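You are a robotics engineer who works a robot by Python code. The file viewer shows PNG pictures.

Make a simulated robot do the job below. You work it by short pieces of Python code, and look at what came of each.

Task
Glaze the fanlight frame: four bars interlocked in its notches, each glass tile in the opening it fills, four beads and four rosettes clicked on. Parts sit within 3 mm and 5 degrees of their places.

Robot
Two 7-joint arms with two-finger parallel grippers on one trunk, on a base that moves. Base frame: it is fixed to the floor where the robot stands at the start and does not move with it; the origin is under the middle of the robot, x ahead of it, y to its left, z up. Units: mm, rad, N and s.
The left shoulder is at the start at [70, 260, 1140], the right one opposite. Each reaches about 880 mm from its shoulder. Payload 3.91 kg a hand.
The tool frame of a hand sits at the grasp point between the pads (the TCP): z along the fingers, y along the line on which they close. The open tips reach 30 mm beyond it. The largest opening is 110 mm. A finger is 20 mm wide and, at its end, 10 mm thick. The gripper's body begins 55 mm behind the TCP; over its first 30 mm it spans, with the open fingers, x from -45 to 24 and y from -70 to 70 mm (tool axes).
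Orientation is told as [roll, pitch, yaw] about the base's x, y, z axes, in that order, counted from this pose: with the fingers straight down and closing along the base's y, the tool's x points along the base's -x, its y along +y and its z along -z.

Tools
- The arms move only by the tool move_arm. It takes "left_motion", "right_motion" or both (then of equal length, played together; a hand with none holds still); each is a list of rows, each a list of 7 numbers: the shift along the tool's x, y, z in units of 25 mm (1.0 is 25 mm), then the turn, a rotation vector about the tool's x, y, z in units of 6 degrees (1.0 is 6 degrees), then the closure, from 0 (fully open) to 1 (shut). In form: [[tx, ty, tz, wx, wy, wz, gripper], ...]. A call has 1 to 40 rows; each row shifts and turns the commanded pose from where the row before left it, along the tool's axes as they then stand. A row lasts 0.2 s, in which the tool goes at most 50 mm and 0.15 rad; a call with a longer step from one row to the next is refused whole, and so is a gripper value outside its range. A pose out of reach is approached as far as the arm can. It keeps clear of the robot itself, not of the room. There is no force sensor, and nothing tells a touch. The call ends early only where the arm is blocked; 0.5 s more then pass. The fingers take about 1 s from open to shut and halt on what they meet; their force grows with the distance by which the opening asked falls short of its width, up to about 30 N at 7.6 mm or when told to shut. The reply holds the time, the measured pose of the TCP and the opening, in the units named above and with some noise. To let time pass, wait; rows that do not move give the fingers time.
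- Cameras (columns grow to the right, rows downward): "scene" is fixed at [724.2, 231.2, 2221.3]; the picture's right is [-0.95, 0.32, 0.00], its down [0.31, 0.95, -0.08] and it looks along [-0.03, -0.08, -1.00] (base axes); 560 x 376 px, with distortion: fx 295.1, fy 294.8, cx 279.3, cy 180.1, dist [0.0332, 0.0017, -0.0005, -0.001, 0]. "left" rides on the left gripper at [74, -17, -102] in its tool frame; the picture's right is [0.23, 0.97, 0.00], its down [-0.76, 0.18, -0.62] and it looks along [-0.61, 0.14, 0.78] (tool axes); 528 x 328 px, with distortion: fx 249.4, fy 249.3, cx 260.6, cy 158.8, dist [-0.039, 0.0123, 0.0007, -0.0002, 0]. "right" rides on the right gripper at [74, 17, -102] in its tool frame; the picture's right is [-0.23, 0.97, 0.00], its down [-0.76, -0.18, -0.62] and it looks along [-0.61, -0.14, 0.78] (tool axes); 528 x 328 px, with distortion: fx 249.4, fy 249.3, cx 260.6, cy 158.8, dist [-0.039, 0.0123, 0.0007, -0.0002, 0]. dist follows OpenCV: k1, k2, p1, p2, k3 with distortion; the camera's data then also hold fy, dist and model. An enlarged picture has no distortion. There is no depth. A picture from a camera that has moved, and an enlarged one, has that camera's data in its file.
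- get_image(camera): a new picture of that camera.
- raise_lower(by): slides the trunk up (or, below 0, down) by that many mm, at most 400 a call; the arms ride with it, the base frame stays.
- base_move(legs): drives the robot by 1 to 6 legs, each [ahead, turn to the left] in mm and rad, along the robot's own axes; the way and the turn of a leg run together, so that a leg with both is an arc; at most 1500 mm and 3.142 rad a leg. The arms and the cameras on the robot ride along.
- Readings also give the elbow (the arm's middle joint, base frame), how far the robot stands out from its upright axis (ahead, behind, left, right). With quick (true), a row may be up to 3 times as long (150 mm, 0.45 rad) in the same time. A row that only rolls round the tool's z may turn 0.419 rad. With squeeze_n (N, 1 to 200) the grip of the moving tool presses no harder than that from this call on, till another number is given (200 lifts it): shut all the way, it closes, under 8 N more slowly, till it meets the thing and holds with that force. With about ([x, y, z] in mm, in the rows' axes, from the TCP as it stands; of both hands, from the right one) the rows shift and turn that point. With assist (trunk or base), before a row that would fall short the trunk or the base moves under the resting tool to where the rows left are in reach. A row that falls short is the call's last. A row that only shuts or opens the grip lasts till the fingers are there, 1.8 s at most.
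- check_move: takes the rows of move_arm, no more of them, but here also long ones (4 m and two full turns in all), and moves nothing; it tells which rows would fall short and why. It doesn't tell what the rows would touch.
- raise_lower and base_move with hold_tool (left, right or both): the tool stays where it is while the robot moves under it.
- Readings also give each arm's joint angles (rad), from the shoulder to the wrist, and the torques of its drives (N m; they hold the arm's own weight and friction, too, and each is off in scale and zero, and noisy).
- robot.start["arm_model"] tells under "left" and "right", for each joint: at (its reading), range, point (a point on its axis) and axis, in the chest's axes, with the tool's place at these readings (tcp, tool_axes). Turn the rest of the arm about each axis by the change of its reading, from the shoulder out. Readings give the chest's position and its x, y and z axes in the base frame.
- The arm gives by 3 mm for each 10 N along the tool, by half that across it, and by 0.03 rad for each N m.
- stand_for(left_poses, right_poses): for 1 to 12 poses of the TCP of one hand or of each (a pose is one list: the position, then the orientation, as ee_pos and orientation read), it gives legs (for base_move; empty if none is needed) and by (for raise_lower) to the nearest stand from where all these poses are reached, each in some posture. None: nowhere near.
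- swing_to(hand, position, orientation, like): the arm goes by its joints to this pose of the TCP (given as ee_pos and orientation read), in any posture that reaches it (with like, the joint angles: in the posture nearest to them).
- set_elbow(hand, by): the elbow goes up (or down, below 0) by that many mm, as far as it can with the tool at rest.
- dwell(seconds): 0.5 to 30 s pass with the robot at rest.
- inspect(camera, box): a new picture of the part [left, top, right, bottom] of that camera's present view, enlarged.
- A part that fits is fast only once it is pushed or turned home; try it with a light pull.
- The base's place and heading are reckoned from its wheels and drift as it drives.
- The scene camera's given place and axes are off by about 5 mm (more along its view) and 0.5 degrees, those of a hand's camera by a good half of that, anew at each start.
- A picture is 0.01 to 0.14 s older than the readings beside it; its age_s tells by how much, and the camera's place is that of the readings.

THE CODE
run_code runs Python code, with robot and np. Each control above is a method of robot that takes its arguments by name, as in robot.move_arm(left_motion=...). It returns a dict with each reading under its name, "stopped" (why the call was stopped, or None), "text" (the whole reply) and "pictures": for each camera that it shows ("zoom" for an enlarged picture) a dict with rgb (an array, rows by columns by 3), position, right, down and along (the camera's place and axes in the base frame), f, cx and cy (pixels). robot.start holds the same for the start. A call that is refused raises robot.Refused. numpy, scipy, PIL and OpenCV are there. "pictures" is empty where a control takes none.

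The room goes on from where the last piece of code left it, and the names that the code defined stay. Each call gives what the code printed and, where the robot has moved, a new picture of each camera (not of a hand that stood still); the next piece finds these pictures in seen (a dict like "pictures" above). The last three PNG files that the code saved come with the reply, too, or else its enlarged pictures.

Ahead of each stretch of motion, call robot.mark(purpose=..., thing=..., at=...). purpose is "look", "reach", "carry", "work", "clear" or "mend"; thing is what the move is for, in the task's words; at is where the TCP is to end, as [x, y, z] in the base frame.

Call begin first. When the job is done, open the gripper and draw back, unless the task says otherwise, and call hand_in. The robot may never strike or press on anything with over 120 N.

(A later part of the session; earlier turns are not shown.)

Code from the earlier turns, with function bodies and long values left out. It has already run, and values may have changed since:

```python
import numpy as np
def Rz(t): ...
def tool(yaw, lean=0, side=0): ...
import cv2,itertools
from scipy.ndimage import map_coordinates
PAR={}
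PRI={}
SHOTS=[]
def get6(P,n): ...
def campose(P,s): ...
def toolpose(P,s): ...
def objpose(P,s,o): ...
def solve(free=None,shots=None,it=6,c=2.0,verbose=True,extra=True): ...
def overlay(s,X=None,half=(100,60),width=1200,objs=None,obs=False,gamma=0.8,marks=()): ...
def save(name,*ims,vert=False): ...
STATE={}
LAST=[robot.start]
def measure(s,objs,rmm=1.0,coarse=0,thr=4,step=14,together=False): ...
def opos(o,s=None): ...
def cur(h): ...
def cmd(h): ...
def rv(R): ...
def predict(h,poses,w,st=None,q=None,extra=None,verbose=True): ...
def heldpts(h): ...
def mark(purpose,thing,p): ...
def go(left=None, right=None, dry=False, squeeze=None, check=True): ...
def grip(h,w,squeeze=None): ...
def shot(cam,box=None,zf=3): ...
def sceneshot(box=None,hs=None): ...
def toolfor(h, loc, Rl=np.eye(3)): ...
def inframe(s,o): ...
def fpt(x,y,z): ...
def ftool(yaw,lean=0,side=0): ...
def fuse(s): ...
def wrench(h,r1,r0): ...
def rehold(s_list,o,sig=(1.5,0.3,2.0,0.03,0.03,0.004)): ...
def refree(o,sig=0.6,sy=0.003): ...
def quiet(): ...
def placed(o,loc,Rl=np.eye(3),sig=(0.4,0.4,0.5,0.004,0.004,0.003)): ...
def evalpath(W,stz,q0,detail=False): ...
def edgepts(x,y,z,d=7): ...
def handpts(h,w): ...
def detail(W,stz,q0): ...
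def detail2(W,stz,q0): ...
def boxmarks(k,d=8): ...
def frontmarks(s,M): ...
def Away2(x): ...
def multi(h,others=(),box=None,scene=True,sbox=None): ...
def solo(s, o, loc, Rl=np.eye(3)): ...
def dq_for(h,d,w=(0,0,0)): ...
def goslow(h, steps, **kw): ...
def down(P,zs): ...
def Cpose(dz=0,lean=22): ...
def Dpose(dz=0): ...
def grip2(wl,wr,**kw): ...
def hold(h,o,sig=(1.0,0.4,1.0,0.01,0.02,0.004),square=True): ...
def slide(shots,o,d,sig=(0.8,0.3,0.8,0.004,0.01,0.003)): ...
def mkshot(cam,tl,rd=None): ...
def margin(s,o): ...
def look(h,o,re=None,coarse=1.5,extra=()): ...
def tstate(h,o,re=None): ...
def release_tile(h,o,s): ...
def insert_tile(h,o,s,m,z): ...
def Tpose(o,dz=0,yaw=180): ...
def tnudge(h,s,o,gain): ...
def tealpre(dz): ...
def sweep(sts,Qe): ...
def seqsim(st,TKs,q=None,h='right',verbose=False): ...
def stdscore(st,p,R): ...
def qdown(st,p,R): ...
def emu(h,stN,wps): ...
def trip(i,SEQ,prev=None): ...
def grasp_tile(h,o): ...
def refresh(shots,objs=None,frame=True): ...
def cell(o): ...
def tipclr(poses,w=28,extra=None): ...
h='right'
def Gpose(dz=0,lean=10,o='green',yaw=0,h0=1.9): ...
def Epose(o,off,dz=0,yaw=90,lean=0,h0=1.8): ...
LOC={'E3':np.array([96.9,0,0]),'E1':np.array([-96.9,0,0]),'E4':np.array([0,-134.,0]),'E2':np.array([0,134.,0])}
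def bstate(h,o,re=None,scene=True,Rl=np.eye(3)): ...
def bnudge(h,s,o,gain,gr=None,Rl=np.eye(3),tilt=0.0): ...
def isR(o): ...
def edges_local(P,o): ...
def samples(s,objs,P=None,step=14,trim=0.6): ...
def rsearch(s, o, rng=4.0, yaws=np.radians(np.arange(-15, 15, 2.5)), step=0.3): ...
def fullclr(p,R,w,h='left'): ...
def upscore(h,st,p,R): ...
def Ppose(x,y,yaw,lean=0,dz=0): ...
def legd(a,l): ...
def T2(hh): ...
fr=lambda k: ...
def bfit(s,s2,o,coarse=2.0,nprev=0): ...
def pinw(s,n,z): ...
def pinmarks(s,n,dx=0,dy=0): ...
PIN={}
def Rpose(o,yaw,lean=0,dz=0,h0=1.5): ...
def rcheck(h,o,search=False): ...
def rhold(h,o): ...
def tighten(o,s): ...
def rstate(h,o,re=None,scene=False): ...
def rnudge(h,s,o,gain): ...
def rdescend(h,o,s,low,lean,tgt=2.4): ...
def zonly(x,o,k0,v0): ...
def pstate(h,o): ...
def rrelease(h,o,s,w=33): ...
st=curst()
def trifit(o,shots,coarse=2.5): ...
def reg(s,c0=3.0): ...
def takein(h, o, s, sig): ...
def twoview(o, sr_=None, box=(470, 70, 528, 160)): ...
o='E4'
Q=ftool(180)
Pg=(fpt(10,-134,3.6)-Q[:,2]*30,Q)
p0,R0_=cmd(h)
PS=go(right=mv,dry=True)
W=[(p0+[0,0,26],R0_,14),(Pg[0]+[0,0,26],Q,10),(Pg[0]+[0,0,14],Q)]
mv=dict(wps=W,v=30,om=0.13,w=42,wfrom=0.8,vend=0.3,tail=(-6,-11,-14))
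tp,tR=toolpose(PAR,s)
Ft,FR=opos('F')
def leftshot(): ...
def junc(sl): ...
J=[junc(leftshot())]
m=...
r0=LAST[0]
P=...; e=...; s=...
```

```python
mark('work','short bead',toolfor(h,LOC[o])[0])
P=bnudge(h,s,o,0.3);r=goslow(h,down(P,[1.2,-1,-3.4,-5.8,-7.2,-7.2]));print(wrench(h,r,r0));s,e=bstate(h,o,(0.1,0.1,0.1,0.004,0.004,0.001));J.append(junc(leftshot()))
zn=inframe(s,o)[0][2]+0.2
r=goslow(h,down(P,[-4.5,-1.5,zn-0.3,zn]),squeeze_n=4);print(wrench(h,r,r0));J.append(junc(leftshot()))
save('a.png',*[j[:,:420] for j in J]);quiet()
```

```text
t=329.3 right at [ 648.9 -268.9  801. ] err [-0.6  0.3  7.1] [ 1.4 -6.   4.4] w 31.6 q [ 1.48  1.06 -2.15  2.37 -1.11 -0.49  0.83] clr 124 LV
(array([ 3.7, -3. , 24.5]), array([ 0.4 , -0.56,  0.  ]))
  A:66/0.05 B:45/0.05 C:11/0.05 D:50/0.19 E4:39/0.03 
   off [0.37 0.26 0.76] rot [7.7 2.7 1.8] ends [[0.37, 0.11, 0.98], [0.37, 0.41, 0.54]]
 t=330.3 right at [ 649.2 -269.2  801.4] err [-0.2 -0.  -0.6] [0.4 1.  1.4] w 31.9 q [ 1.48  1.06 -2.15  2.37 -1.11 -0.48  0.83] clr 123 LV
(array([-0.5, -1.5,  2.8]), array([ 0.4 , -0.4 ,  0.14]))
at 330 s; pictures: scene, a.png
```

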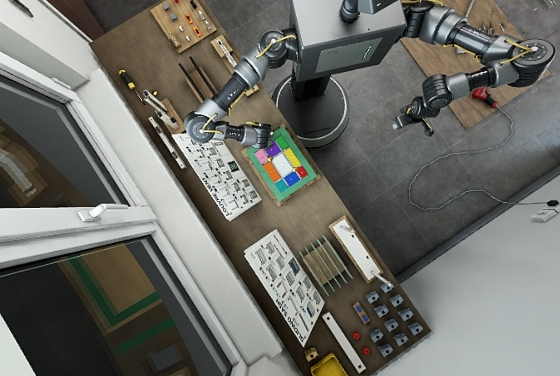

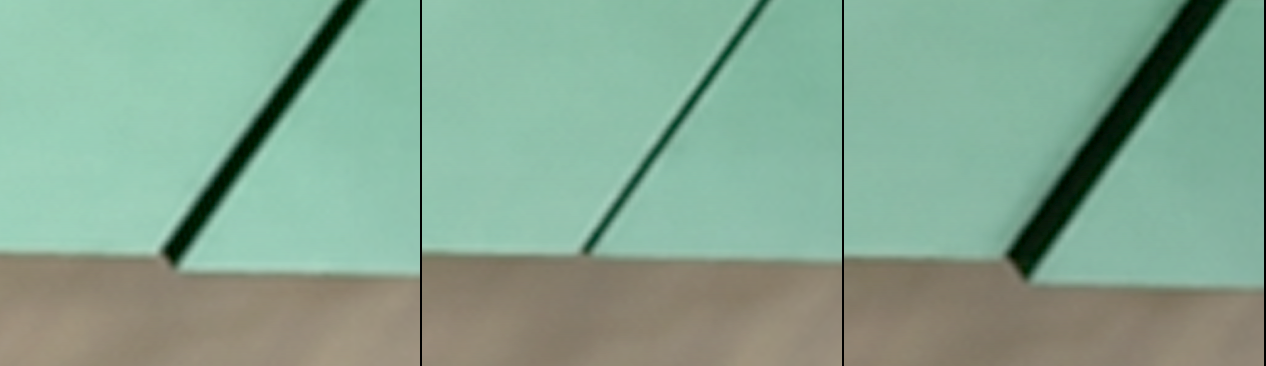

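```python
mark('mend','short bead',toolfor(h,LOC[o]+[0,0,18])[0])
r=goslow(h,down(P,[zn,zn,4,9,14,18,19]),squeeze_n=200);s,e=bstate(h,o,(0.3,0.15,1.0,0.004,0.02,0.002));sl3=leftshot()
save('a.png',overlay(sl3,fpt(-20,-120,2),(75,45),1200,objs=[],gamma=0.6));save('b.png',overlay(s,fpt(10,-118,2),(75,55),1100,objs=[],gamma=0.7));quiet()
```

```text
t=332.2 right at [ 648.2 -267.6  820.6] err [-1.2  1.6  0.5] [0.4 1.  0.4] w 31.5 q [ 1.54  1.07 -2.13  2.42 -1.16 -0.44  0.89] clr 131 LV
  A:72/0.05 B:50/0.07 C:17/0.18 D:45/0.19 E2:10/0.15 E4:38/0.03 E4:2/0.57
   off [ 0.5   0.92 20.76] rot [ 6.3  4.5 -0. ] ends [[0.5, 0.92, 21.13], [0.5, 0.92, 20.4]]
at 332 s; pictures: scene, right, a.png, b.png
```

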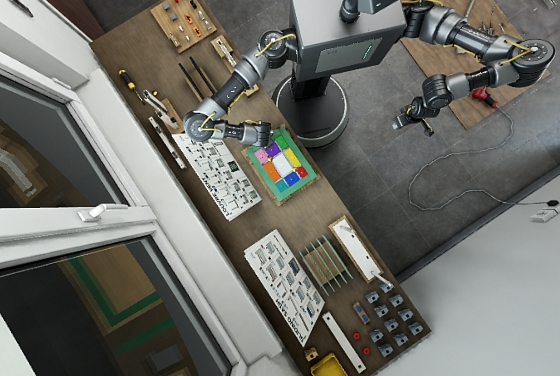

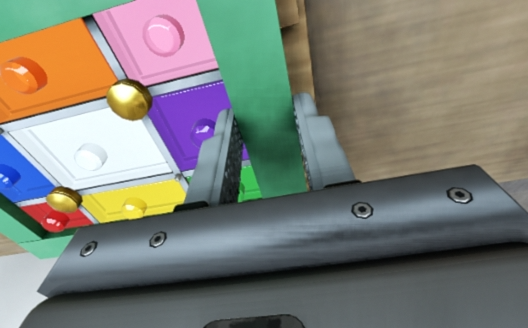

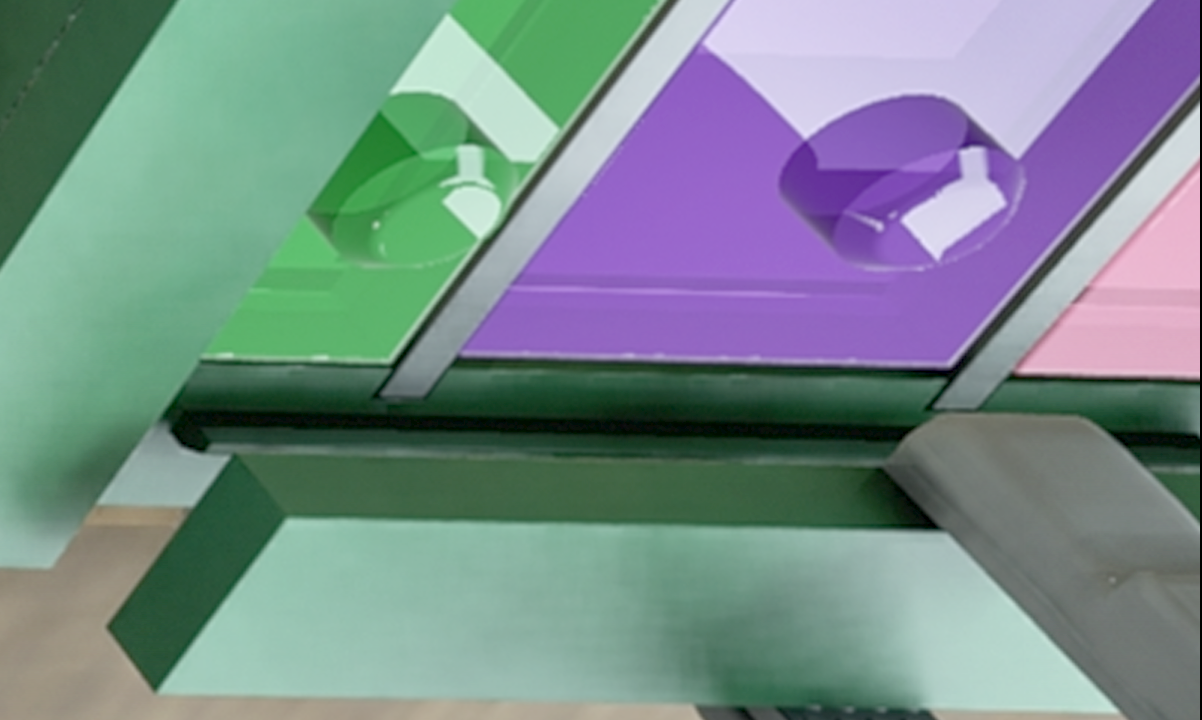

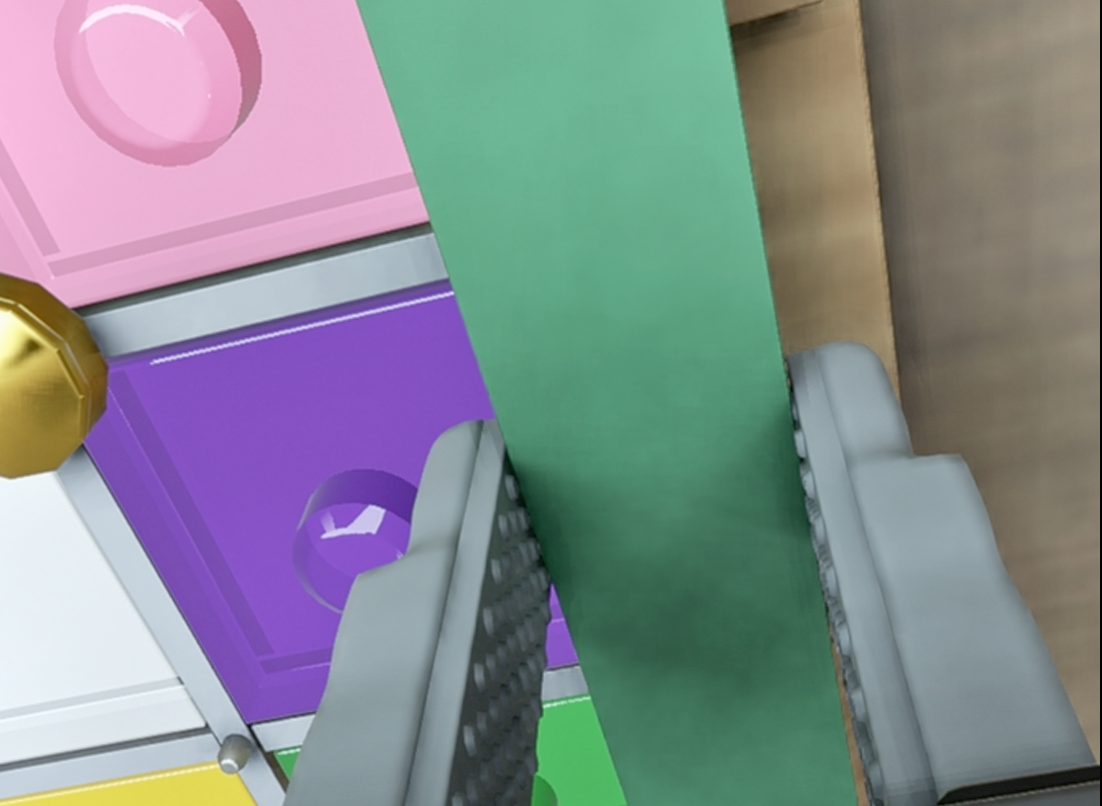

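```python
def fit3(h,o,s,sl,sig=(0.8,0.15,0.6,0.006,0.02,0.002)):
    s2=s.get('s2') or sceneshot(hs=s);rehold([s],o,sig);k=STATE[o]
    for x in (sl,s2): x['state']=dict(x['state']);x['state'][o]=k[:4]+(s,)
    for c in (1.5,0,0):
        m=[measure(x,[o],0.7,c if x is sl else 0) for x in (s,sl,s2)];solve(free=lambda x:x.startswith(k[1]),shots=[s,sl,s2],verbose=False,extra=False)
    t,R=inframe(s,o);print('  ',m,np.round(t,2),np.round(rv(R)*1e3,1),'held',np.round(k[2]+get6(PAR,k[1])[:3],2));return s2
s2=fit3(h,o,s,sl3)
d=dict(state=STATE)
for k,sg in (('E1',1),('E3',-1)):
    t,R=inframe(d,k);print(k,'inner edge at y=-134:',(t+R@[sg*PAR['e_w'],-134,10])[0])
save('a.png',overlay(sl3,fpt(-75,-134,18),(35,30),600,objs=[o,'E1']),overlay(s2,fpt(80,-134,15),(35,30),600,objs=[o,'E3']));quiet()
```

```text
['E4:36/0.12', 'E4:88/0.15', 'E4:2/0.38'] [   0.33 -133.21   21.87] [4.8 3.9 0.1] held [-8.84 -0.13 28.94]
E1 inner edge at y=-134: -80.50898836420782
E3 inner edge at y=-134: 80.20251915641327
at 332 s; pictures: a.png
```

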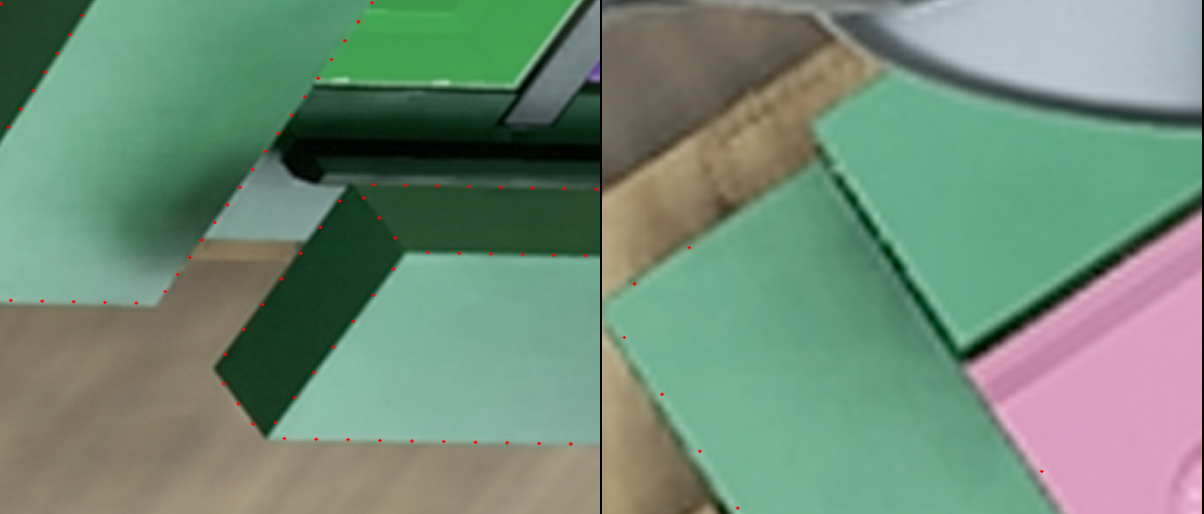

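```python
key=STATE[o][1];PAR[key+'2']+=0.7;PRI[key+'2']=(PAR[key+'2'],0.05)
for c in (0,): measure(s,[o],0.7,c);solve(free=lambda k:k.startswith(key),shots=[s],verbose=False,extra=False)
t,R=inframe(s,o);print(t);LOC[o]=np.array([t[0]-0.25,-134,0]);mark('carry','short bead',toolfor(h,LOC[o])[0])
P=bnudge(h,s,o,0.6,gr=0.3);r=goslow(h,down(P,[18.5,15.5,13.4,12.8]));s,e=bstate(h,o,(0.05,0.1,0.05,0.004,0.004,0.001));r0=LAST[0];quiet()
```

```text
[   0.69 -133.11   21.16]
 t=333.2 right at [ 648.2 -268.4  811.6] err [-1.1  1.3 -0.1] [0.4 1.  1.5] w 31.5 q [ 1.51  1.07 -2.14  2.4  -1.15 -0.46  0.87] clr 127 LV
  A:70/0.05 B:49/0.07 C:14/0.17 D:48/0.17 E2:2/0.31 E4:38/0.02 E4:2/0.27
   off [-0.03  0.19 13.37] rot [5.9 6.8 1. ] ends [[-0.03, 0.11, 13.92], [-0.03, 0.28, 12.83]]
at 333 s; pictures: scene, right
```

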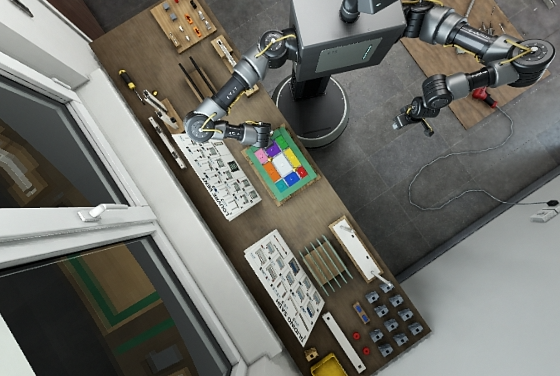

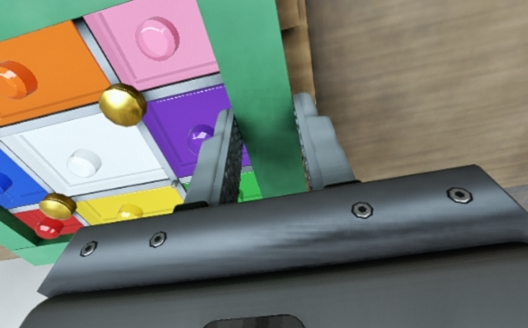

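```python
P=bnudge(h,s,o,0.3,gr=0.3);r=goslow(h,down(P,[12,10.5,8.8,7.4]));print(wrench(h,r,r0));s,e=bstate(h,o,(0.1,0.1,0.2,0.004,0.02,0.001));sl3=leftshot();J=[junc(sl3)]
if e[:,2].max()<9.5 and abs(e[:,1]).max()<1.0:
    P=bnudge(h,s,o,0.5,gr=0.3);r=goslow(h,down(P,[6,4.5,3.2,2.4]));print(wrench(h,r,r0));s,e=bstate(h,o,(0.1,0.1,0.2,0.004,0.02,0.001));sl3=leftshot();J.append(junc(sl3))
save('a.png',*[j[:,:420] for j in J],overlay(s['s2'],fpt(80,-134,11),(30,26),420,objs=[]));quiet()
```

```text
t=334.4 right at [ 649.4 -270.7  805.3] err [ 0.1 -0.9 -0.4] [0.4 1.  1.8] w 31.5 q [ 1.48  1.06 -2.14  2.38 -1.13 -0.48  0.85] clr 123 LV
(array([-0.1,  1.9, -3.6]), array([-0.34, -0.07,  0.08]))
  A:66/0.05 B:44/0.07 C:12/0.06 D:51/0.32 E4:38/0.02 E4:2/0.18
   off [ 0.01 -0.8   5.93] rot [5.4 7.7 1.9] ends [[0.01, -0.96, 6.54], [0.0, -0.65, 5.31]]
 t=335.3 right at [ 648.8 -268.5  803.1] err [-0.5  0.9  0.9] [0.4 1.  2.4] w 31.5 q [ 1.48  1.06 -2.14  2.38 -1.12 -0.48  0.84] clr 122 LV
(array([-0.5,  1.8, -2.8]), array([-0.11, -0.26,  0.13]))
  A:66/0.04 B:44/0.06 C:11/0.07 D:51/0.24 E4:38/0.01 E4:2/0.11
   off [-0.55  0.04  3.63] rot [5.6 6.  1.6] ends [[-0.55, -0.09, 4.11], [-0.55, 0.18, 3.15]]
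at 335 s; pictures: scene, right, a.png
```

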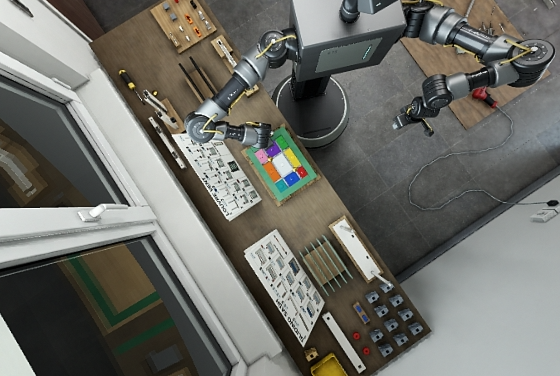

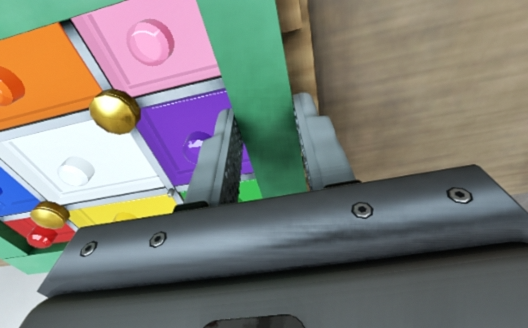

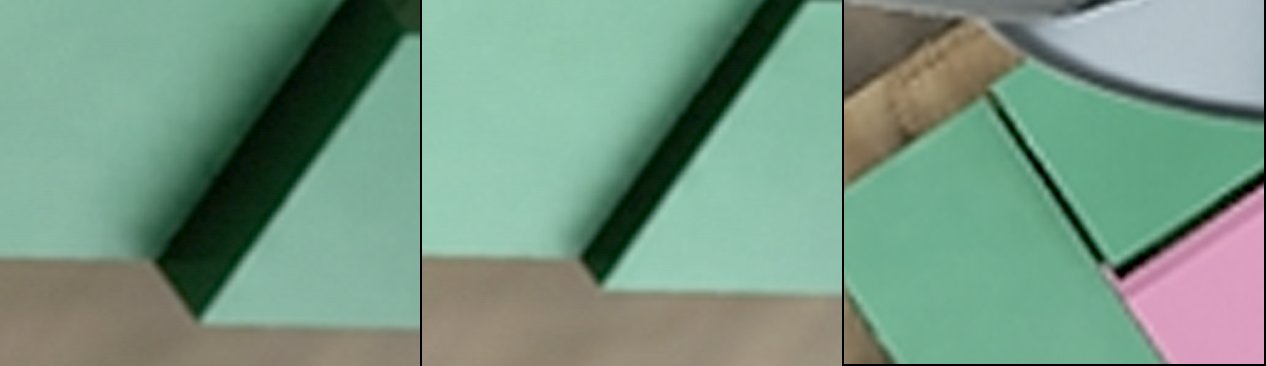

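```python
mark('work','short bead',toolfor(h,LOC[o])[0])
r=grip(h,36);J=[junc(leftshot())];r=grip(h,0)
placed(o,[LOC[o][0]-0.4,-134,1.85],np.eye(3));s=shot(h);print(reg(s));takein(h,o,s,(0.1,0.4,0.1,0.004,0.004,0.004))
for c in (1,0): m=measure(s,[o],0.6,c);solve(free=lambda k:k.startswith(STATE[o][1]),shots=[s],verbose=False,extra=False)
print(m,inframe(s,o)[0],STATE[o][2]);r0=LAST[0]
P=bnudge(h,s,o,0.5,gr=0.3);r=goslow(h,down(P,[0.2,-2,-4.4,-6.6,-8,-8,-8]));print(wrench(h,r,r0));s,e=bstate(h,o,(0.1,0.1,0.1,0.004,0.004,0.001));J.append(junc(leftshot()))
zn=inframe(s,o)[0][2]
r=goslow(h,down(P,[-6,-4,-2.2,zn-1.0]));print(wrench(h,r,r0));s,e=bstate(h,o,(0.1,0.1,0.1,0.004,0.004,0.001));J.append(junc(leftshot()))
save('a.png',*[j[:,:420] for j in J]);quiet()
```

```text
t=336.0 right at [ 648.8 -268.5  802.9] err [-0.5  0.9  0.7] [0.4 1.  2.4] w 36.4 q [ 1.48  1.06 -2.13  2.38 -1.12 -0.48  0.84] clr 122 LV
 t=336.6 right at [ 648.5 -268.8  802.8] err [-0.8  0.6  0.6] [1.4 1.  2.4] w 31.7 q [ 1.48  1.06 -2.14  2.38 -1.12 -0.48  0.84] clr 122 LV
A:66/0.03 B:44/0.09 C:11/0.13 D:51/0.16 E4:38/0.04
E4:38/0.05 [   0.04 -134.01    1.84] [-7.94 -0.14 30.93]
 t=338.1 right at [ 648.9 -269.1  801.4] err [-0.6  0.3  9. ] [ 0.4 -6.   1.3] w 31.7 q [ 1.47  1.06 -2.13  2.37 -1.12 -0.49  0.83] clr 123 LV
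(array([ 0.8, -2.7, 21.6]), array([ 0.2 , -0.34, -0.09]))
  A:64/0.03 B:45/0.07 C:11/0.11 D:51/0.31 E4:38/0.05 
   off [-0.03  0.16  0.73] rot [-0.3 -2.2 -1.7] ends [[-0.03, 0.29, 0.56], [-0.03, 0.02, 0.91]]
 t=339.1 right at [ 648.9 -269.1  801.4] err [-0.6  0.3  1.3] [ 0.4 -4.   1.3] w 31.7 q [ 1.47  1.06 -2.13  2.37 -1.12 -0.49  0.84] clr 121 LV
(array([ 0.3, -0.9, -1.5]), array([0.72, 1.03, 0.06]))
  A:64/0.03 B:45/0.07 C:11/0.12 D:51/0.31 E4:38/0.03 
   off [-0.05  0.18  0.66] rot [-0.9  0.  -1.8] ends [[-0.05, 0.32, 0.66], [-0.05, 0.03, 0.66]]
at 339 s; pictures: scene, a.png
```

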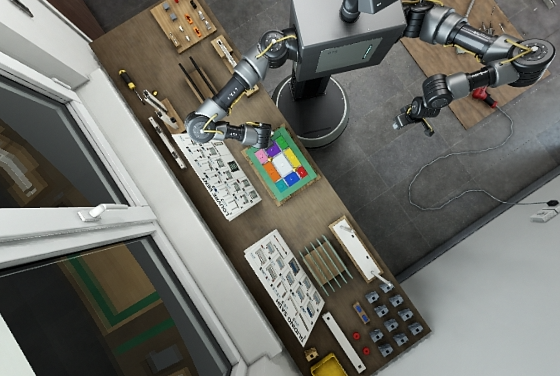

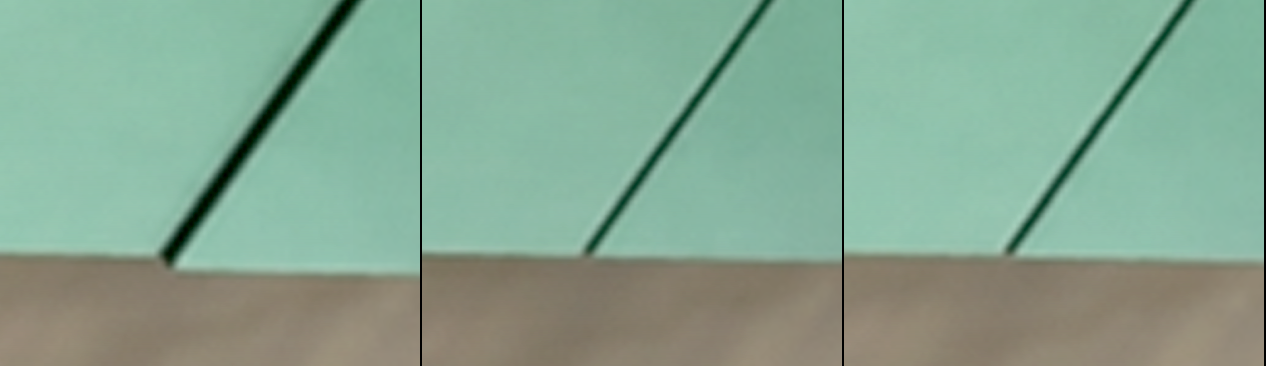

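```python
def jstep(j):
    # step at the near joint in the left picture, px
    g=cv2.GaussianBlur(j[:,:420].astype(np.float32),(0,0),1.5);e=(g[...,1]-g[...,0]);d=np.abs(np.diff(e,axis=0))
    yl=d[200:340,40:130].mean(1).argmax();yr=d[200:340,260:350].mean(1).argmax();return yr-yl
print([jstep(j) for j in J])
r=goslow(h,down(P,[zn-1.0,zn-0.6,zn-0.3]),squeeze_n=4);J=[junc(leftshot())];print(jstep(J[-1]))
if jstep(J[-1])<9:
    r=goslow(h,down(P,[zn+1.2,zn+2.8,zn+4.2]));print(wrench(h,r,r0));J.append(junc(leftshot()));print(jstep(J[-1]))
    placed(o,[LOC[o][0]-0.05,-133.9,0.7],np.eye(3));s=shot(h);reg(s);tp,tR=toolpose(PAR,s);print('tips',(tp+tR[:,2]*30)[2]-opos('F')[0][2])
save('a.png',*[j[:,:420] for j in J]);quiet()
```

```text
[np.int64(19), np.int64(5), np.int64(5)]
 t=339.9 right at [ 649.  -269.2  801.3] err [-0.5  0.2  0.5] [2.4 1.  1.3] w 31.8 q [ 1.47  1.06 -2.13  2.37 -1.12 -0.49  0.84] clr 121 LV
2
 t=340.9 right at [ 649.  -268.9  804. ] err [-0.5  0.5 -1.3] [2.4 1.  1.3] w 32.2 q [ 1.48  1.07 -2.13  2.38 -1.13 -0.48  0.84] clr 122 LV
(array([ 1.9,  2.7, -5.9]), array([-0.03,  0.41, -0.02]))
5
tips 4.659033018922969
at 341 s; pictures: scene, a.png
```

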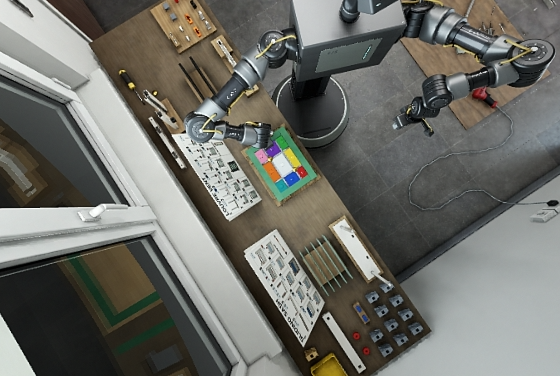

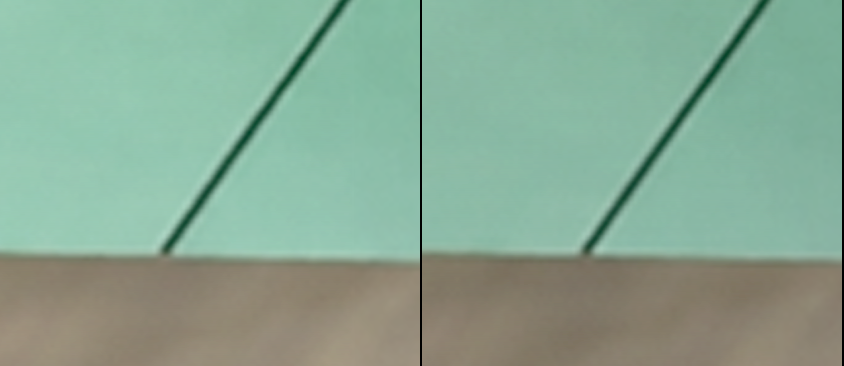

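```python
mark('clear','short bead',cur(h)[0]+[0,0,36]);r=grip(h,40,squeeze=200);print(jstep(junc(leftshot())));quiet()
o='R3';p0,R0_=cmd(h)
for YW,LN in ((110,6),(80,6)):
    Pg=Rpose(o,YW,LN,25)
    W=[(p0+[0,0,30],R0_,20),(np.array([770,-370,862.]),tool(150),60),(np.array([852,-590,872.]),tool(110,2),70),(np.array([895,-775,850.]),tool(YW,LN),50),(Pg[0]+[-4,-3,18],Pg[1],18),Pg]
    mv=dict(wps=W,v=48,om=0.145,w=36,wfrom=1.5)
    PS=go(right=mv,dry=True);c=min(fullclr(*P,38,'right')+(i,) for i,P in enumerate(PS['right']));print(c)
    Qs=predict(h,PS['right'],32,verbose=False);print(np.round(Qs[:,[0,1,2,4]].T,2))
```

```text
t=341.7 right at [ 648.1 -269.8  803.9] err [-1.4 -0.4 -1.4] [2.4 1.  0.3] w 40.1 q [ 1.48  1.07 -2.13  2.38 -1.13 -0.48  0.85] clr 123 LV
5
 right 17 rows; arm 36 prof2@16; hand 16 prof2@12; ikerr 36.5; jm 0.06; q [ 1.85  2.03 -2.27  0.62 -1.22  0.35 -0.47]
 check: right hand would fall short: row 16, 17 (row 16: joint 3 at its end (1 is at the shoulder); short by 11.0 mm and 0.0 rad; another posture of the arm reaches the last pose; with assist the robot looks for a place from which the rows are in reach)
(12.6, 'prof2', 12)
[[ 1.54  1.6   1.65  1.71  1.75  1.77  1.68  1.67  1.66  1.65  1.64  1.62  1.61  1.62  1.73  1.79  1.85]
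 [ 1.07  1.19  1.37  1.54  1.7   1.85  1.98  2.1   2.18  2.25  2.29  2.31  2.29  2.2   2.01  2.01  2.03]
 [-2.12 -2.12 -2.12 -2.1  -2.07 -2.01 -1.91 -1.87 -1.84 -1.82 -1.82 -1.84 -1.88 -1.98 -2.27 -2.27 -2.27]
 [-1.18 -1.21 -1.23 -1.28 -1.34 -1.4  -1.38 -1.4  -1.4  -1.39 -1.37 -1.33 -1.3  -1.27 -1.22 -1.22 -1.22]]
 right 17 rows; arm 46 sill@16; hand 15 prof2@12; ikerr 20.2; jm 0.06; q [ 1.73  1.99 -2.48  0.67 -0.93  0.61  0.27]
 check: right hand would fall short: row 17 (row 17: joint 3 at its end (1 is at the shoulder); short by 12.0 mm and 0.0 rad; another posture of the arm reaches the last pose; with assist the robot looks for a place from which the rows are in reach)
(11.1, 'prof2', 12)
[[ 1.53  1.6   1.65  1.71  1.75  1.77  1.68  1.67  1.66  1.65  1.65  1.65  1.65  1.67  1.75  1.84  1.73]
 [ 1.07  1.19  1.37  1.54  1.7   1.85  1.98  2.09  2.18  2.25  2.3   2.33  2.33  2.26  2.09  1.97  1.99]
 [-2.12 -2.12 -2.12 -2.1  -2.07 -2.01 -1.91 -1.87 -1.84 -1.82 -1.82 -1.83 -1.85 -1.91 -2.11 -2.48 -2.48]
 [-1.18 -1.21 -1.23 -1.28 -1.34 -1.4  -1.38 -1.4  -1.4  -1.39 -1.37 -1.34 -1.32 -1.29 -1.25 -1.12 -0.93]]
at 342 s; pictures: scene, right
```

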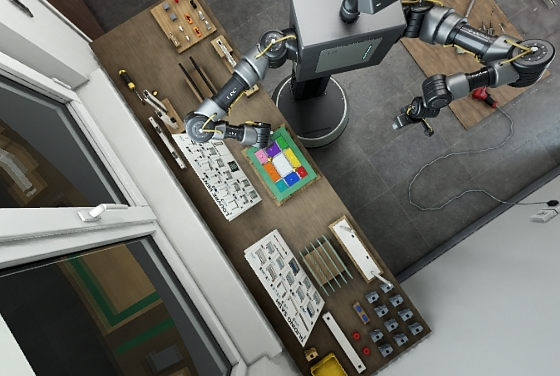

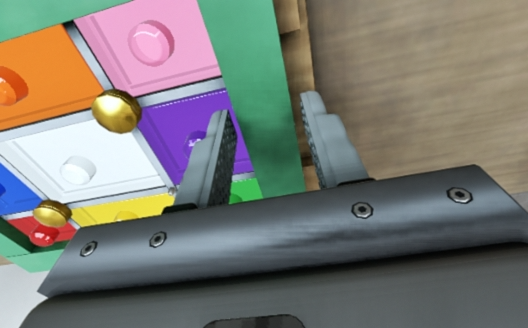

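```python
for YW,LN in ((170,-12),(200,-12),(200,-16)):
    Pg=Rpose(o,YW,LN,25);print(YW,LN,fullclr(*Rpose(o,YW,LN),36,'right'))
    W=[(p0+[0,0,30],R0_,20),(np.array([770,-370,865.]),tool(170),60),(np.array([848,-590,885.]),tool(160,-4),70),(np.array([880,-790,860.]),tool(YW,LN),50),(Pg[0]+[-8,-3,18],Pg[1],18),Pg]
    mv=dict(wps=W,v=48,om=0.145,w=36,wfrom=1.5,tail=(-12,-25))
    PS=go(right=mv,dry=True);c=min(fullclr(*P,38,'right')+(i,) for i,P in enumerate(PS['right']));print(c)
    print([(y,[int(upscore('right',st,*Ppose(*PIN['P1'][:2],y,LN,dz))[0]) for dz in (0,35)]) for y in (90,120,150,180,210)])
```

```text
170 -12 (15.0, 'prof2')
 right 19 rows; arm 22 prof2@18; hand 19 prof2@16; ikerr 0.1; jm 0.06; q [ 1.82  2.19 -2.24  0.94 -0.9   0.11 -1.34]
 check: every row is in reach
(15.0, 'prof2', 16)
[(90, [66, 62]), (120, [59, 58]), (150, [53, 44]), (180, [44, 28]), (210, [32, 16])]
200 -12 (18.5, 'prof2')
 right 20 rows; arm 43 prof2@19; hand 18 prof2@12; ikerr 0.1; jm 0.06; q [ 1.79  2.15 -2.35  0.85 -0.82  0.34 -1.84]
 check: every row is in reach
(14.3, 'prof2', 12)
[(90, [66, 62]), (120, [59, 58]), (150, [53, 44]), (180, [44, 28]), (210, [32, 16])]
200 -16 (22.0, 'prof2')
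 right 20 rows; arm 51 prof2@19; hand 20 plates@7; ikerr 0.1; jm 0.06; q [ 1.79  2.22 -2.28  0.91 -0.78  0.3  -1.87]
 check: every row is in reach
(16.3, 'plates', 7)
[(90, [61, 59]), (120, [58, 56]), (150, [45, 45]), (180, [43, 27]), (210, [27, 11])]
at 342 s; pictures: scene
```

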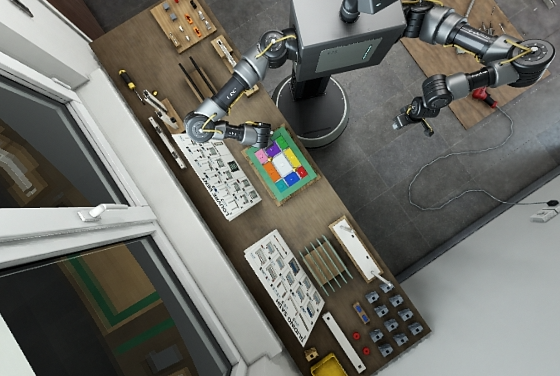

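```python
YW,LN=200,-12;Pg=Rpose(o,YW,LN,25)
W=[(p0+[0,0,30],R0_,20),(np.array([772,-370,868.]),tool(165),60),(np.array([846,-580,892.]),tool(150,-4),70),(np.array([868,-805,865.]),tool(182,-11),50),(Pg[0]+[-8,-4,18],Pg[1],18),Pg]
mv=dict(wps=W,v=48,om=0.145,w=36,wfrom=1.5)
PS=go(right=dict(mv,tail=(-12,-25)),dry=True);c=min(fullclr(*P,38,'right')+(i,) for i,P in enumerate(PS['right']));print(c);assert c[0]>15
mark('reach','rosette',Rpose(o,YW,LN)[0]);r=go(right=mv)
s,d,yw,low=rcheck(h,o)
save('a.png',overlay(s,opos(o)[0]+[0,0,6],(80,50),900,objs=[o]))
sl4=leftshot();s2=sceneshot()
save('b.png',overlay(sl4,fpt(0,-100,8),(120,60),1200,objs=[],gamma=0.7));quiet()
```

```text
right 20 rows; arm 43 prof2@19; hand 21 plates@7; ikerr 0.1; jm 0.06; q [ 1.78  2.15 -2.36  0.85 -0.81  0.35 -1.83]
 check: every row is in reach
(18.2, 'plates', 7)
 right 18 rows; arm 47 prof2@17; hand 21 plates@7; ikerr 0.1; jm 0.06; q [ 1.69  2.16 -2.25  0.92 -0.84  0.34 -1.81]
 t=345.7 right at [ 959.4 -796.9  799.9] err [-1.8  0.7  0.7] [ 1.  -0.8 -0.2] w 36.3 q [ 1.58  2.14 -2.34  0.99 -0.67  0.41 -1.66] clr 46 prof2
[ 3.   -1.1   0.7   0.04]
R3:29/0.05 rosette mid in tool [-7.54  0.46 54.96] facet off -0.9 deg lowest tip over its base 28.90
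R3.a=963.40(0.12) R3.l=-795.79(0.05) R3.y=-0.1587(0.0251) R3.z=-1.08(0.40)
at 346 s; pictures: scene, right, a.png, b.png
```

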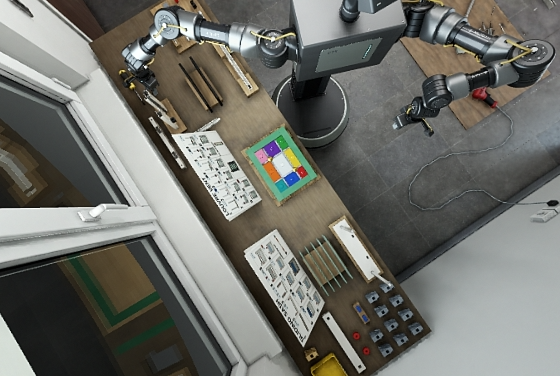

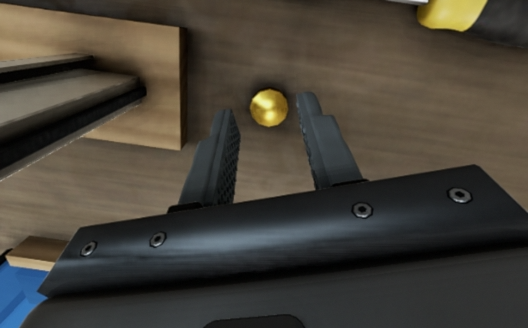

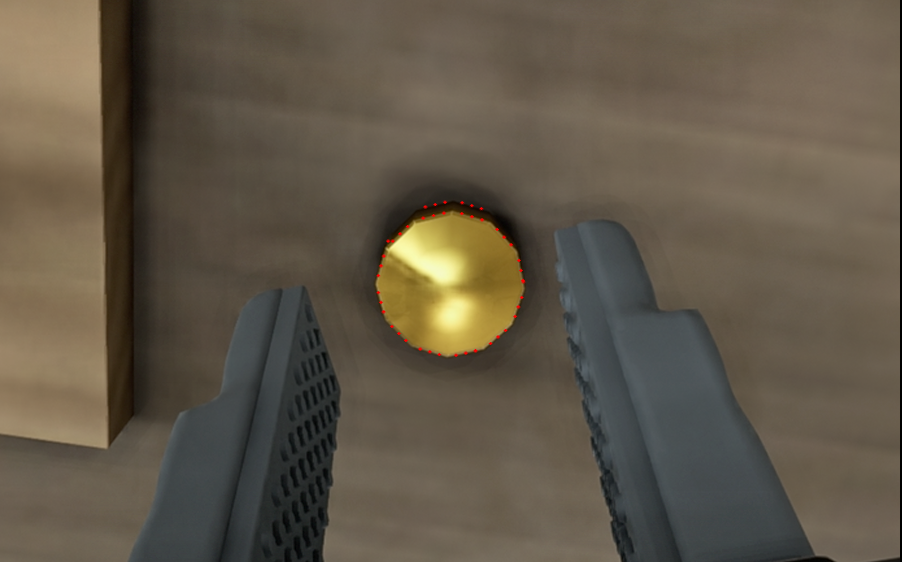

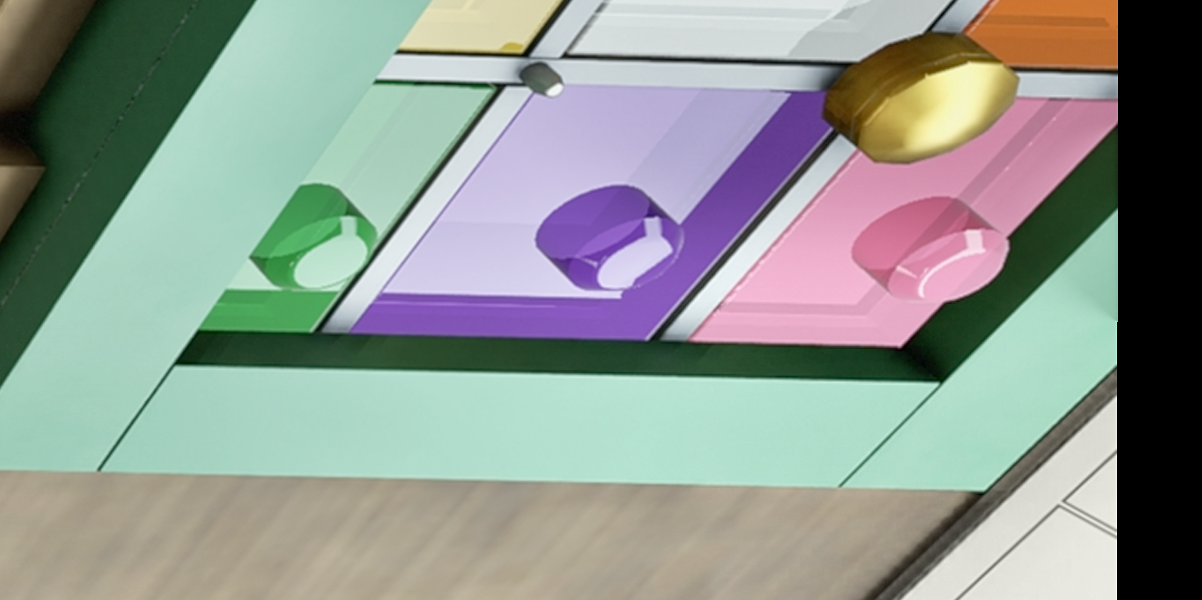

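```python
r=rdescend(h,o,s,low,LN,tgt=3.4);s,d,yw,low=rcheck(h,o)
if abs(d[1])<3.5 and -7.5<d[0]<3 and 1.8<low<4.4:
    r=grip(h,0);s=rhold(h,o);tighten(o,s)
save('a.png',overlay(s,objpose(PAR,s,o)[0]+[0,0,6],(40,30),700,objs=[o]));quiet()
```

```text
step [  0.61  -0.25 -25.5 ]
 t=347.0 right at [ 963.  -798.6  772.7] err [ 1.2 -0.8 -1. ] [ 1.  -0.8 -0.2] w 36.3 q [ 1.73  2.12 -2.43  0.87 -0.71  0.41 -1.74] clr 42 prof2
[ 2.79 -0.5  -0.2   0.04]
R3:29/0.04 rosette mid in tool [-3.97 -1.9  27.54] facet off -0.8 deg lowest tip over its base 1.34
R3.a=962.88(0.12) R3.l=-795.91(0.05) R3.y=-0.1618(0.0231) R3.z=-1.38(0.34)
at 347 s; pictures: scene, right, a.png
```

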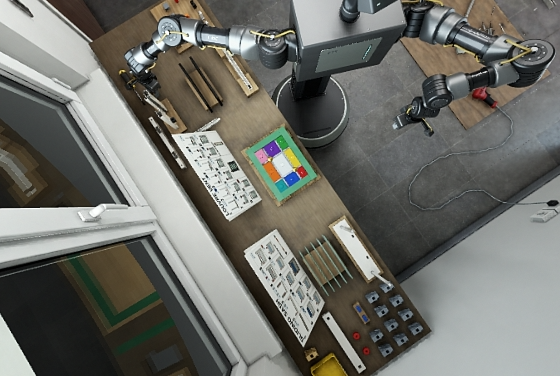

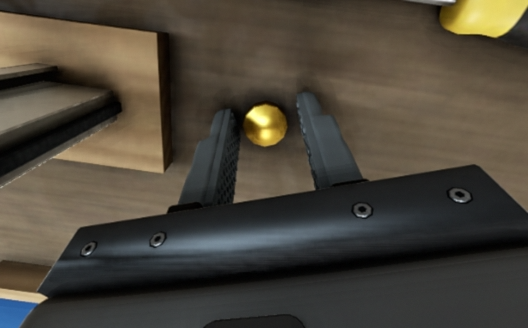

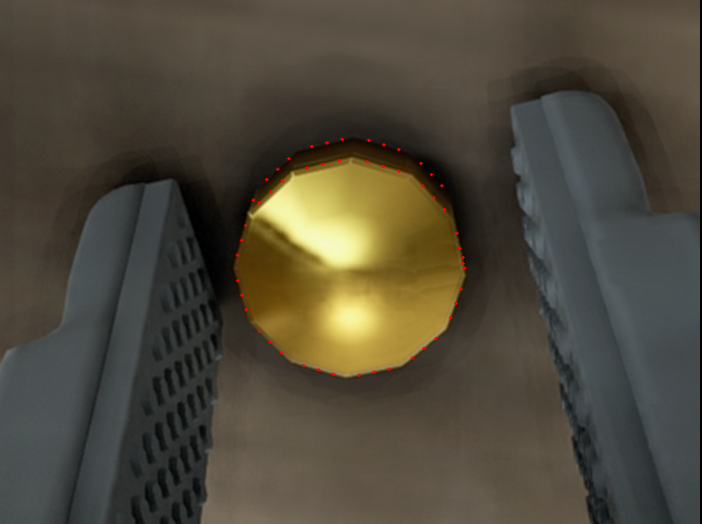

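```python
Pc=cmd(h);r=goslow(h,[(Pc[0]+[-0.5,0.5,1.5],Pc[1])]);s,d,yw,low=rcheck(h,o)
if abs(d[1])<3.5 and -7.5<d[0]<3 and 2.2<low<4.6:
    r=grip(h,0);s=rhold(h,o);tighten(o,s)
save('a.png',overlay(s,objpose(PAR,s,o)[0]+[0,0,6],(40,30),700,objs=[o]));quiet()
```

```text
t=347.9 right at [ 960.5 -798.   773.4] err [-0.8 -0.7 -1.8] [ 0.1 -1.1 -0.4] w 36.3 q [ 1.72  2.13 -2.42  0.88 -0.71  0.4  -1.74] clr 42 prof2
[ 2.82  0.4  -0.2   0.04]
R3:29/0.04 rosette mid in tool [-3.77 -1.65 29.2 ] facet off -0.5 deg lowest tip over its base 2.92
R3.a=963.31(0.12) R3.l=-796.03(0.05) R3.y=-0.1676(0.0238) R3.z=-1.35(0.34)
 t=348.4 right at [ 960.7 -797.7  773.2] err [-0.6 -0.4 -2. ] [ 0.3  1.1 -0.2] w 24.7 q [ 1.73  2.12 -2.42  0.88 -0.71  0.4  -1.74] clr 41 prof2
R3:23/0.04
h216R3_0=-1.26(0.29) h216R3_1=0.67(0.11) h216R3_2=0.87(0.42) h216R3_3=0.0052(0.0091) h216R3_4=0.0040(0.0117) h216R3_5=-0.0082(0.0265)
held at [-5.18 -0.03 34.09]
R3:23/0.04 held at [-5.24 -0.   34.14]
at 348 s; pictures: scene, right, a.png
```

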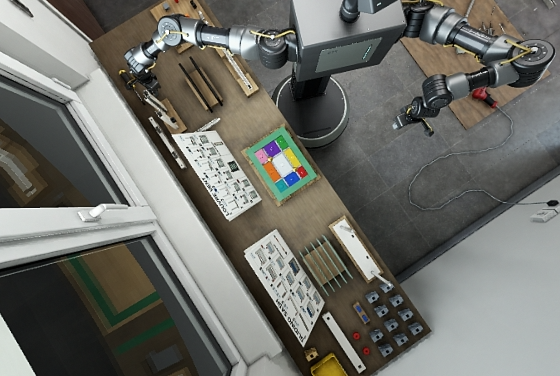

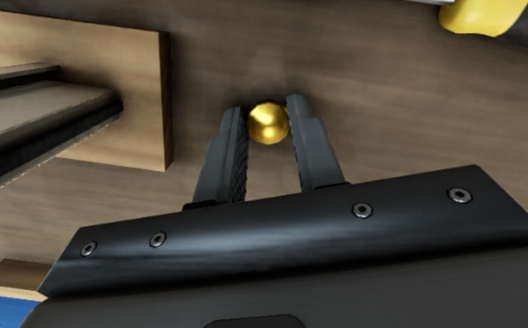

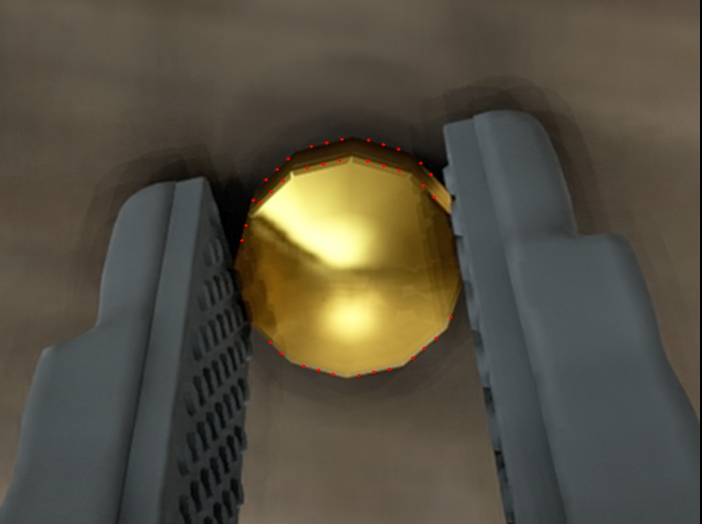

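```python
def pinscene(s2,n):
    X=pinw(s2,n,5.7);im=overlay(s2,X,(6,6),240,objs=[],gamma=1.0).astype(float).mean(2);im=cv2.GaussianBlur(im,(0,0),3)
    yy,xx=np.mgrid[:240,:240];best=None
    for cy in range(95,146):
        for cx in range(95,146):
            a=np.arange(0,6.28,0.2);v=map_coordinates(im,[cy+42*np.sin(a),cx+42*np.cos(a)],order=1).mean()-map_coordinates(im,[cy+14*np.sin(a),cx+14*np.cos(a)],order=1).mean()
            if best is None or v<best[0]: best=(v,cx,cy)
    t,R=campose(PAR,s2);C=(X-t)@R;d=R@np.r_[C[:2]/C[2]+(np.array(best[1:])-120)/(120/(6/C[2])),1];Ft,FR=objpose(PAR,s2,'F');d=FR.T@d;o_=FR.T@(t-Ft);return (o_+d*(5.0-o_[2])/d[2])[:2]
print(measure(s2,['F','E1','E2','E3','E4'],1.0));print([np.round(pinscene(s2,n),2) for n in ('P1','P4')],PIN['P1'],PIN['P4'])
LOC[o]=PIN['P1'].copy();p0,R0_=cmd(h);RL=Rz(np.radians(-60));Pf=toolfor(h,LOC[o]+[0,0,24],RL);print(Pf[1][:,0])
W=[(p0+[-6,-3,42],R0_,20),(np.array([868,-805,865.]),tool(182,-12),50),(np.array([846,-580,892.]),tool(150,-12),70),(np.array([780,-370,865.]),tool(150,-12),60),(Pf[0]+[14,-14,20],Pf[1],22),Pf]
mv=dict(wps=W,v=48,om=0.145,tail=(-7,-12,-14.5,-14.5))
PS=go(right=mv,dry=True);c=min(fullclr(*P,26,'right')+(i,) for i,P in enumerate(PS['right']));print(c,tipclr(PS['right'],26,heldpts(h)),[round(min((heldpts(h)@R.T+p)[:,2])) for p,R in PS['right']]);quiet()
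```

```text
E1:32/0.09 E2:32/0.12 E3:58/0.64 E4:44/0.22
[array([-39.43, -48.86]), array([32.62, 60.51])] [-39.75 -48.6    0.  ] [32.45 60.5   0.  ]
[ 0.83 -0.51  0.21]
 right 24 rows; arm 45 prof2@0; hand 24 prof2@0; ikerr 242.8; jm 0.08; q [-1.06  2.47  0.42  2.37 -0.74 -0.22  1.53]
 check: right hand would fall short: row 13, 17, 18, 19, 20, 21, 22 (row 13: joint 5 at its end (1 is at the shoulder); short by 9.0 mm and 0.0 rad; another posture of the arm reaches the last pose; with assist the robot looks for a place from which the rows are in reach)
(20.4, 'prof2', 0) (28.9, 'plates', 9) [759, 789, 811, 829, 838, 843, 849, 853, 853, 849, 843, 837, 832, 828, 824, 821, 817, 814, 803, 793, 786, 781, 778, 778]
at 348 s; pictures: scene
```

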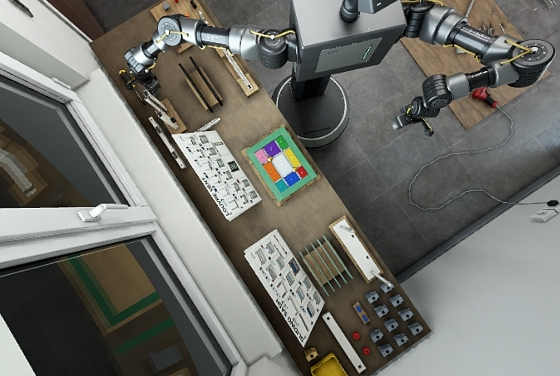

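```python
ids={x['id']:x for x in SHOTS};use=[ids[i] for i in (222,230,240)]+[sl4,s2]
for k,loc in (('E1',[-96.65,0.1]),('E2',[0.4,134.03]),('E3',[96.85,0.05]),('E4',[0.1,-133.9])):
    placed(k,[loc[0],loc[1],0.8],Rz({'E2':0.005,'E3':-0.002}.get(k,0)),sig=(0.4,0.4,0.3,0.001,0.001,0.004))
for x in use:
    x['state']=dict(x['state'])
    for k in ('E1','E2','E3')+(('E4',) if x['id']>300 else ()): x['state'][k]=STATE[k]
keys=tuple(STATE[k][1] for k in ('E1','E2','E3','E4'))+tuple('sh%d_'%x['id'] for x in use)
refree('F',0.5,0.003)
for x in (sl4,s2): x['state']['F']=STATE['F']
keys+=(STATE['F'][1],)
for it in range(3):
    m=[measure(x,['F','A','B','C','D','E1','E2','E3','E4'],0.7,0) for x in use];solve(free=lambda k:k.startswith(keys),shots=use,verbose=False,extra=False)
print(*m,sep='\n');print(opos('F')[0],np.degrees(PAR[STATE['F'][1]+'y']),[x['id'] for x in use])
for k in ('E1','E2','E3','E4'):
    t,R=inframe(dict(state=STATE),k);print(k,np.round(t,2),np.round(rv(R)*1e3,1))
print([np.round(pinscene(s2,n),2) for n in ('P1','P4')])
Pf=toolfor(h,LOC[o]+[0,0,24],RL)
W=[(p0+[-6,-3,42],R0_,20),(np.array([874,-800,858.]),tool(182,-6),50),(np.array([852,-580,878.]),tool(150,2),70),(np.array([790,-370,852.]),tool(150,2),60),(Pf[0]+[18,-14,20],Pf[1],22),Pf]
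mv=dict(wps=W,v=48,om=0.145,tail=(-7,-12,-14.5,-14.5))
PS=go(right=mv,dry=True);c=min(fullclr(*P,26,'right')+(i,) for i,P in enumerate(PS['right']));print(c,tipclr(PS['right'],26,heldpts(h)));quiet()
```

```text
A:57/0.03 B:21/0.02 C:53/0.03 E1:64/0.03 E2:63/0.03 E3:52/0.19
A:45/0.05 B:32/0.04 C:12/0.10 D:18/0.03 E1:8/0.08 E2:6/0.19 E3:67/0.11 E4:112/0.05
A:31/0.05 B:28/0.08 C:10/0.47 D:22/0.05 E1:4/0.08 E2:2/0.19 E3:66/0.02 E4:108/0.07
F:57/0.15 A:37/0.05 B:78/0.46 C:4/0.09 D:19/0.10 E1:170/0.10 E2:11/0.04 E3:29/0.21 E4:86/0.07
B:15/0.03 C:9/0.13 D:10/0.16 E1:32/0.35 E2:33/0.15 E3:58/0.20 E4:44/0.08
[ 641.46 -134.97  768.97] -0.5034495079611566 [222, 230, 240, 291, 292]
E1 [-96.63   0.1    0.94] [0.3 0.1 0.7]
E2 [  0.46 134.04   0.94] [-0.1  0.3  5.6]
E3 [96.74  0.16  0.92] [ 0.   0.3 -1.8]
E4 [   0.1 -133.9    0.8] [0. 0. 0.]
[array([-39.75, -48.71]), array([32.3 , 60.66])]
 right 24 rows; arm 46 prof2@0; hand 5 prof2@5; ikerr 0.1; jm 0.06; q [ 1.51  0.57 -2.07  2.24 -1.38 -0.31  1.85]
 check: every row is in reach
(1.4, 'prof2', 5) (24.9, 'LV', 10)
at 348 s; pictures: scene
```

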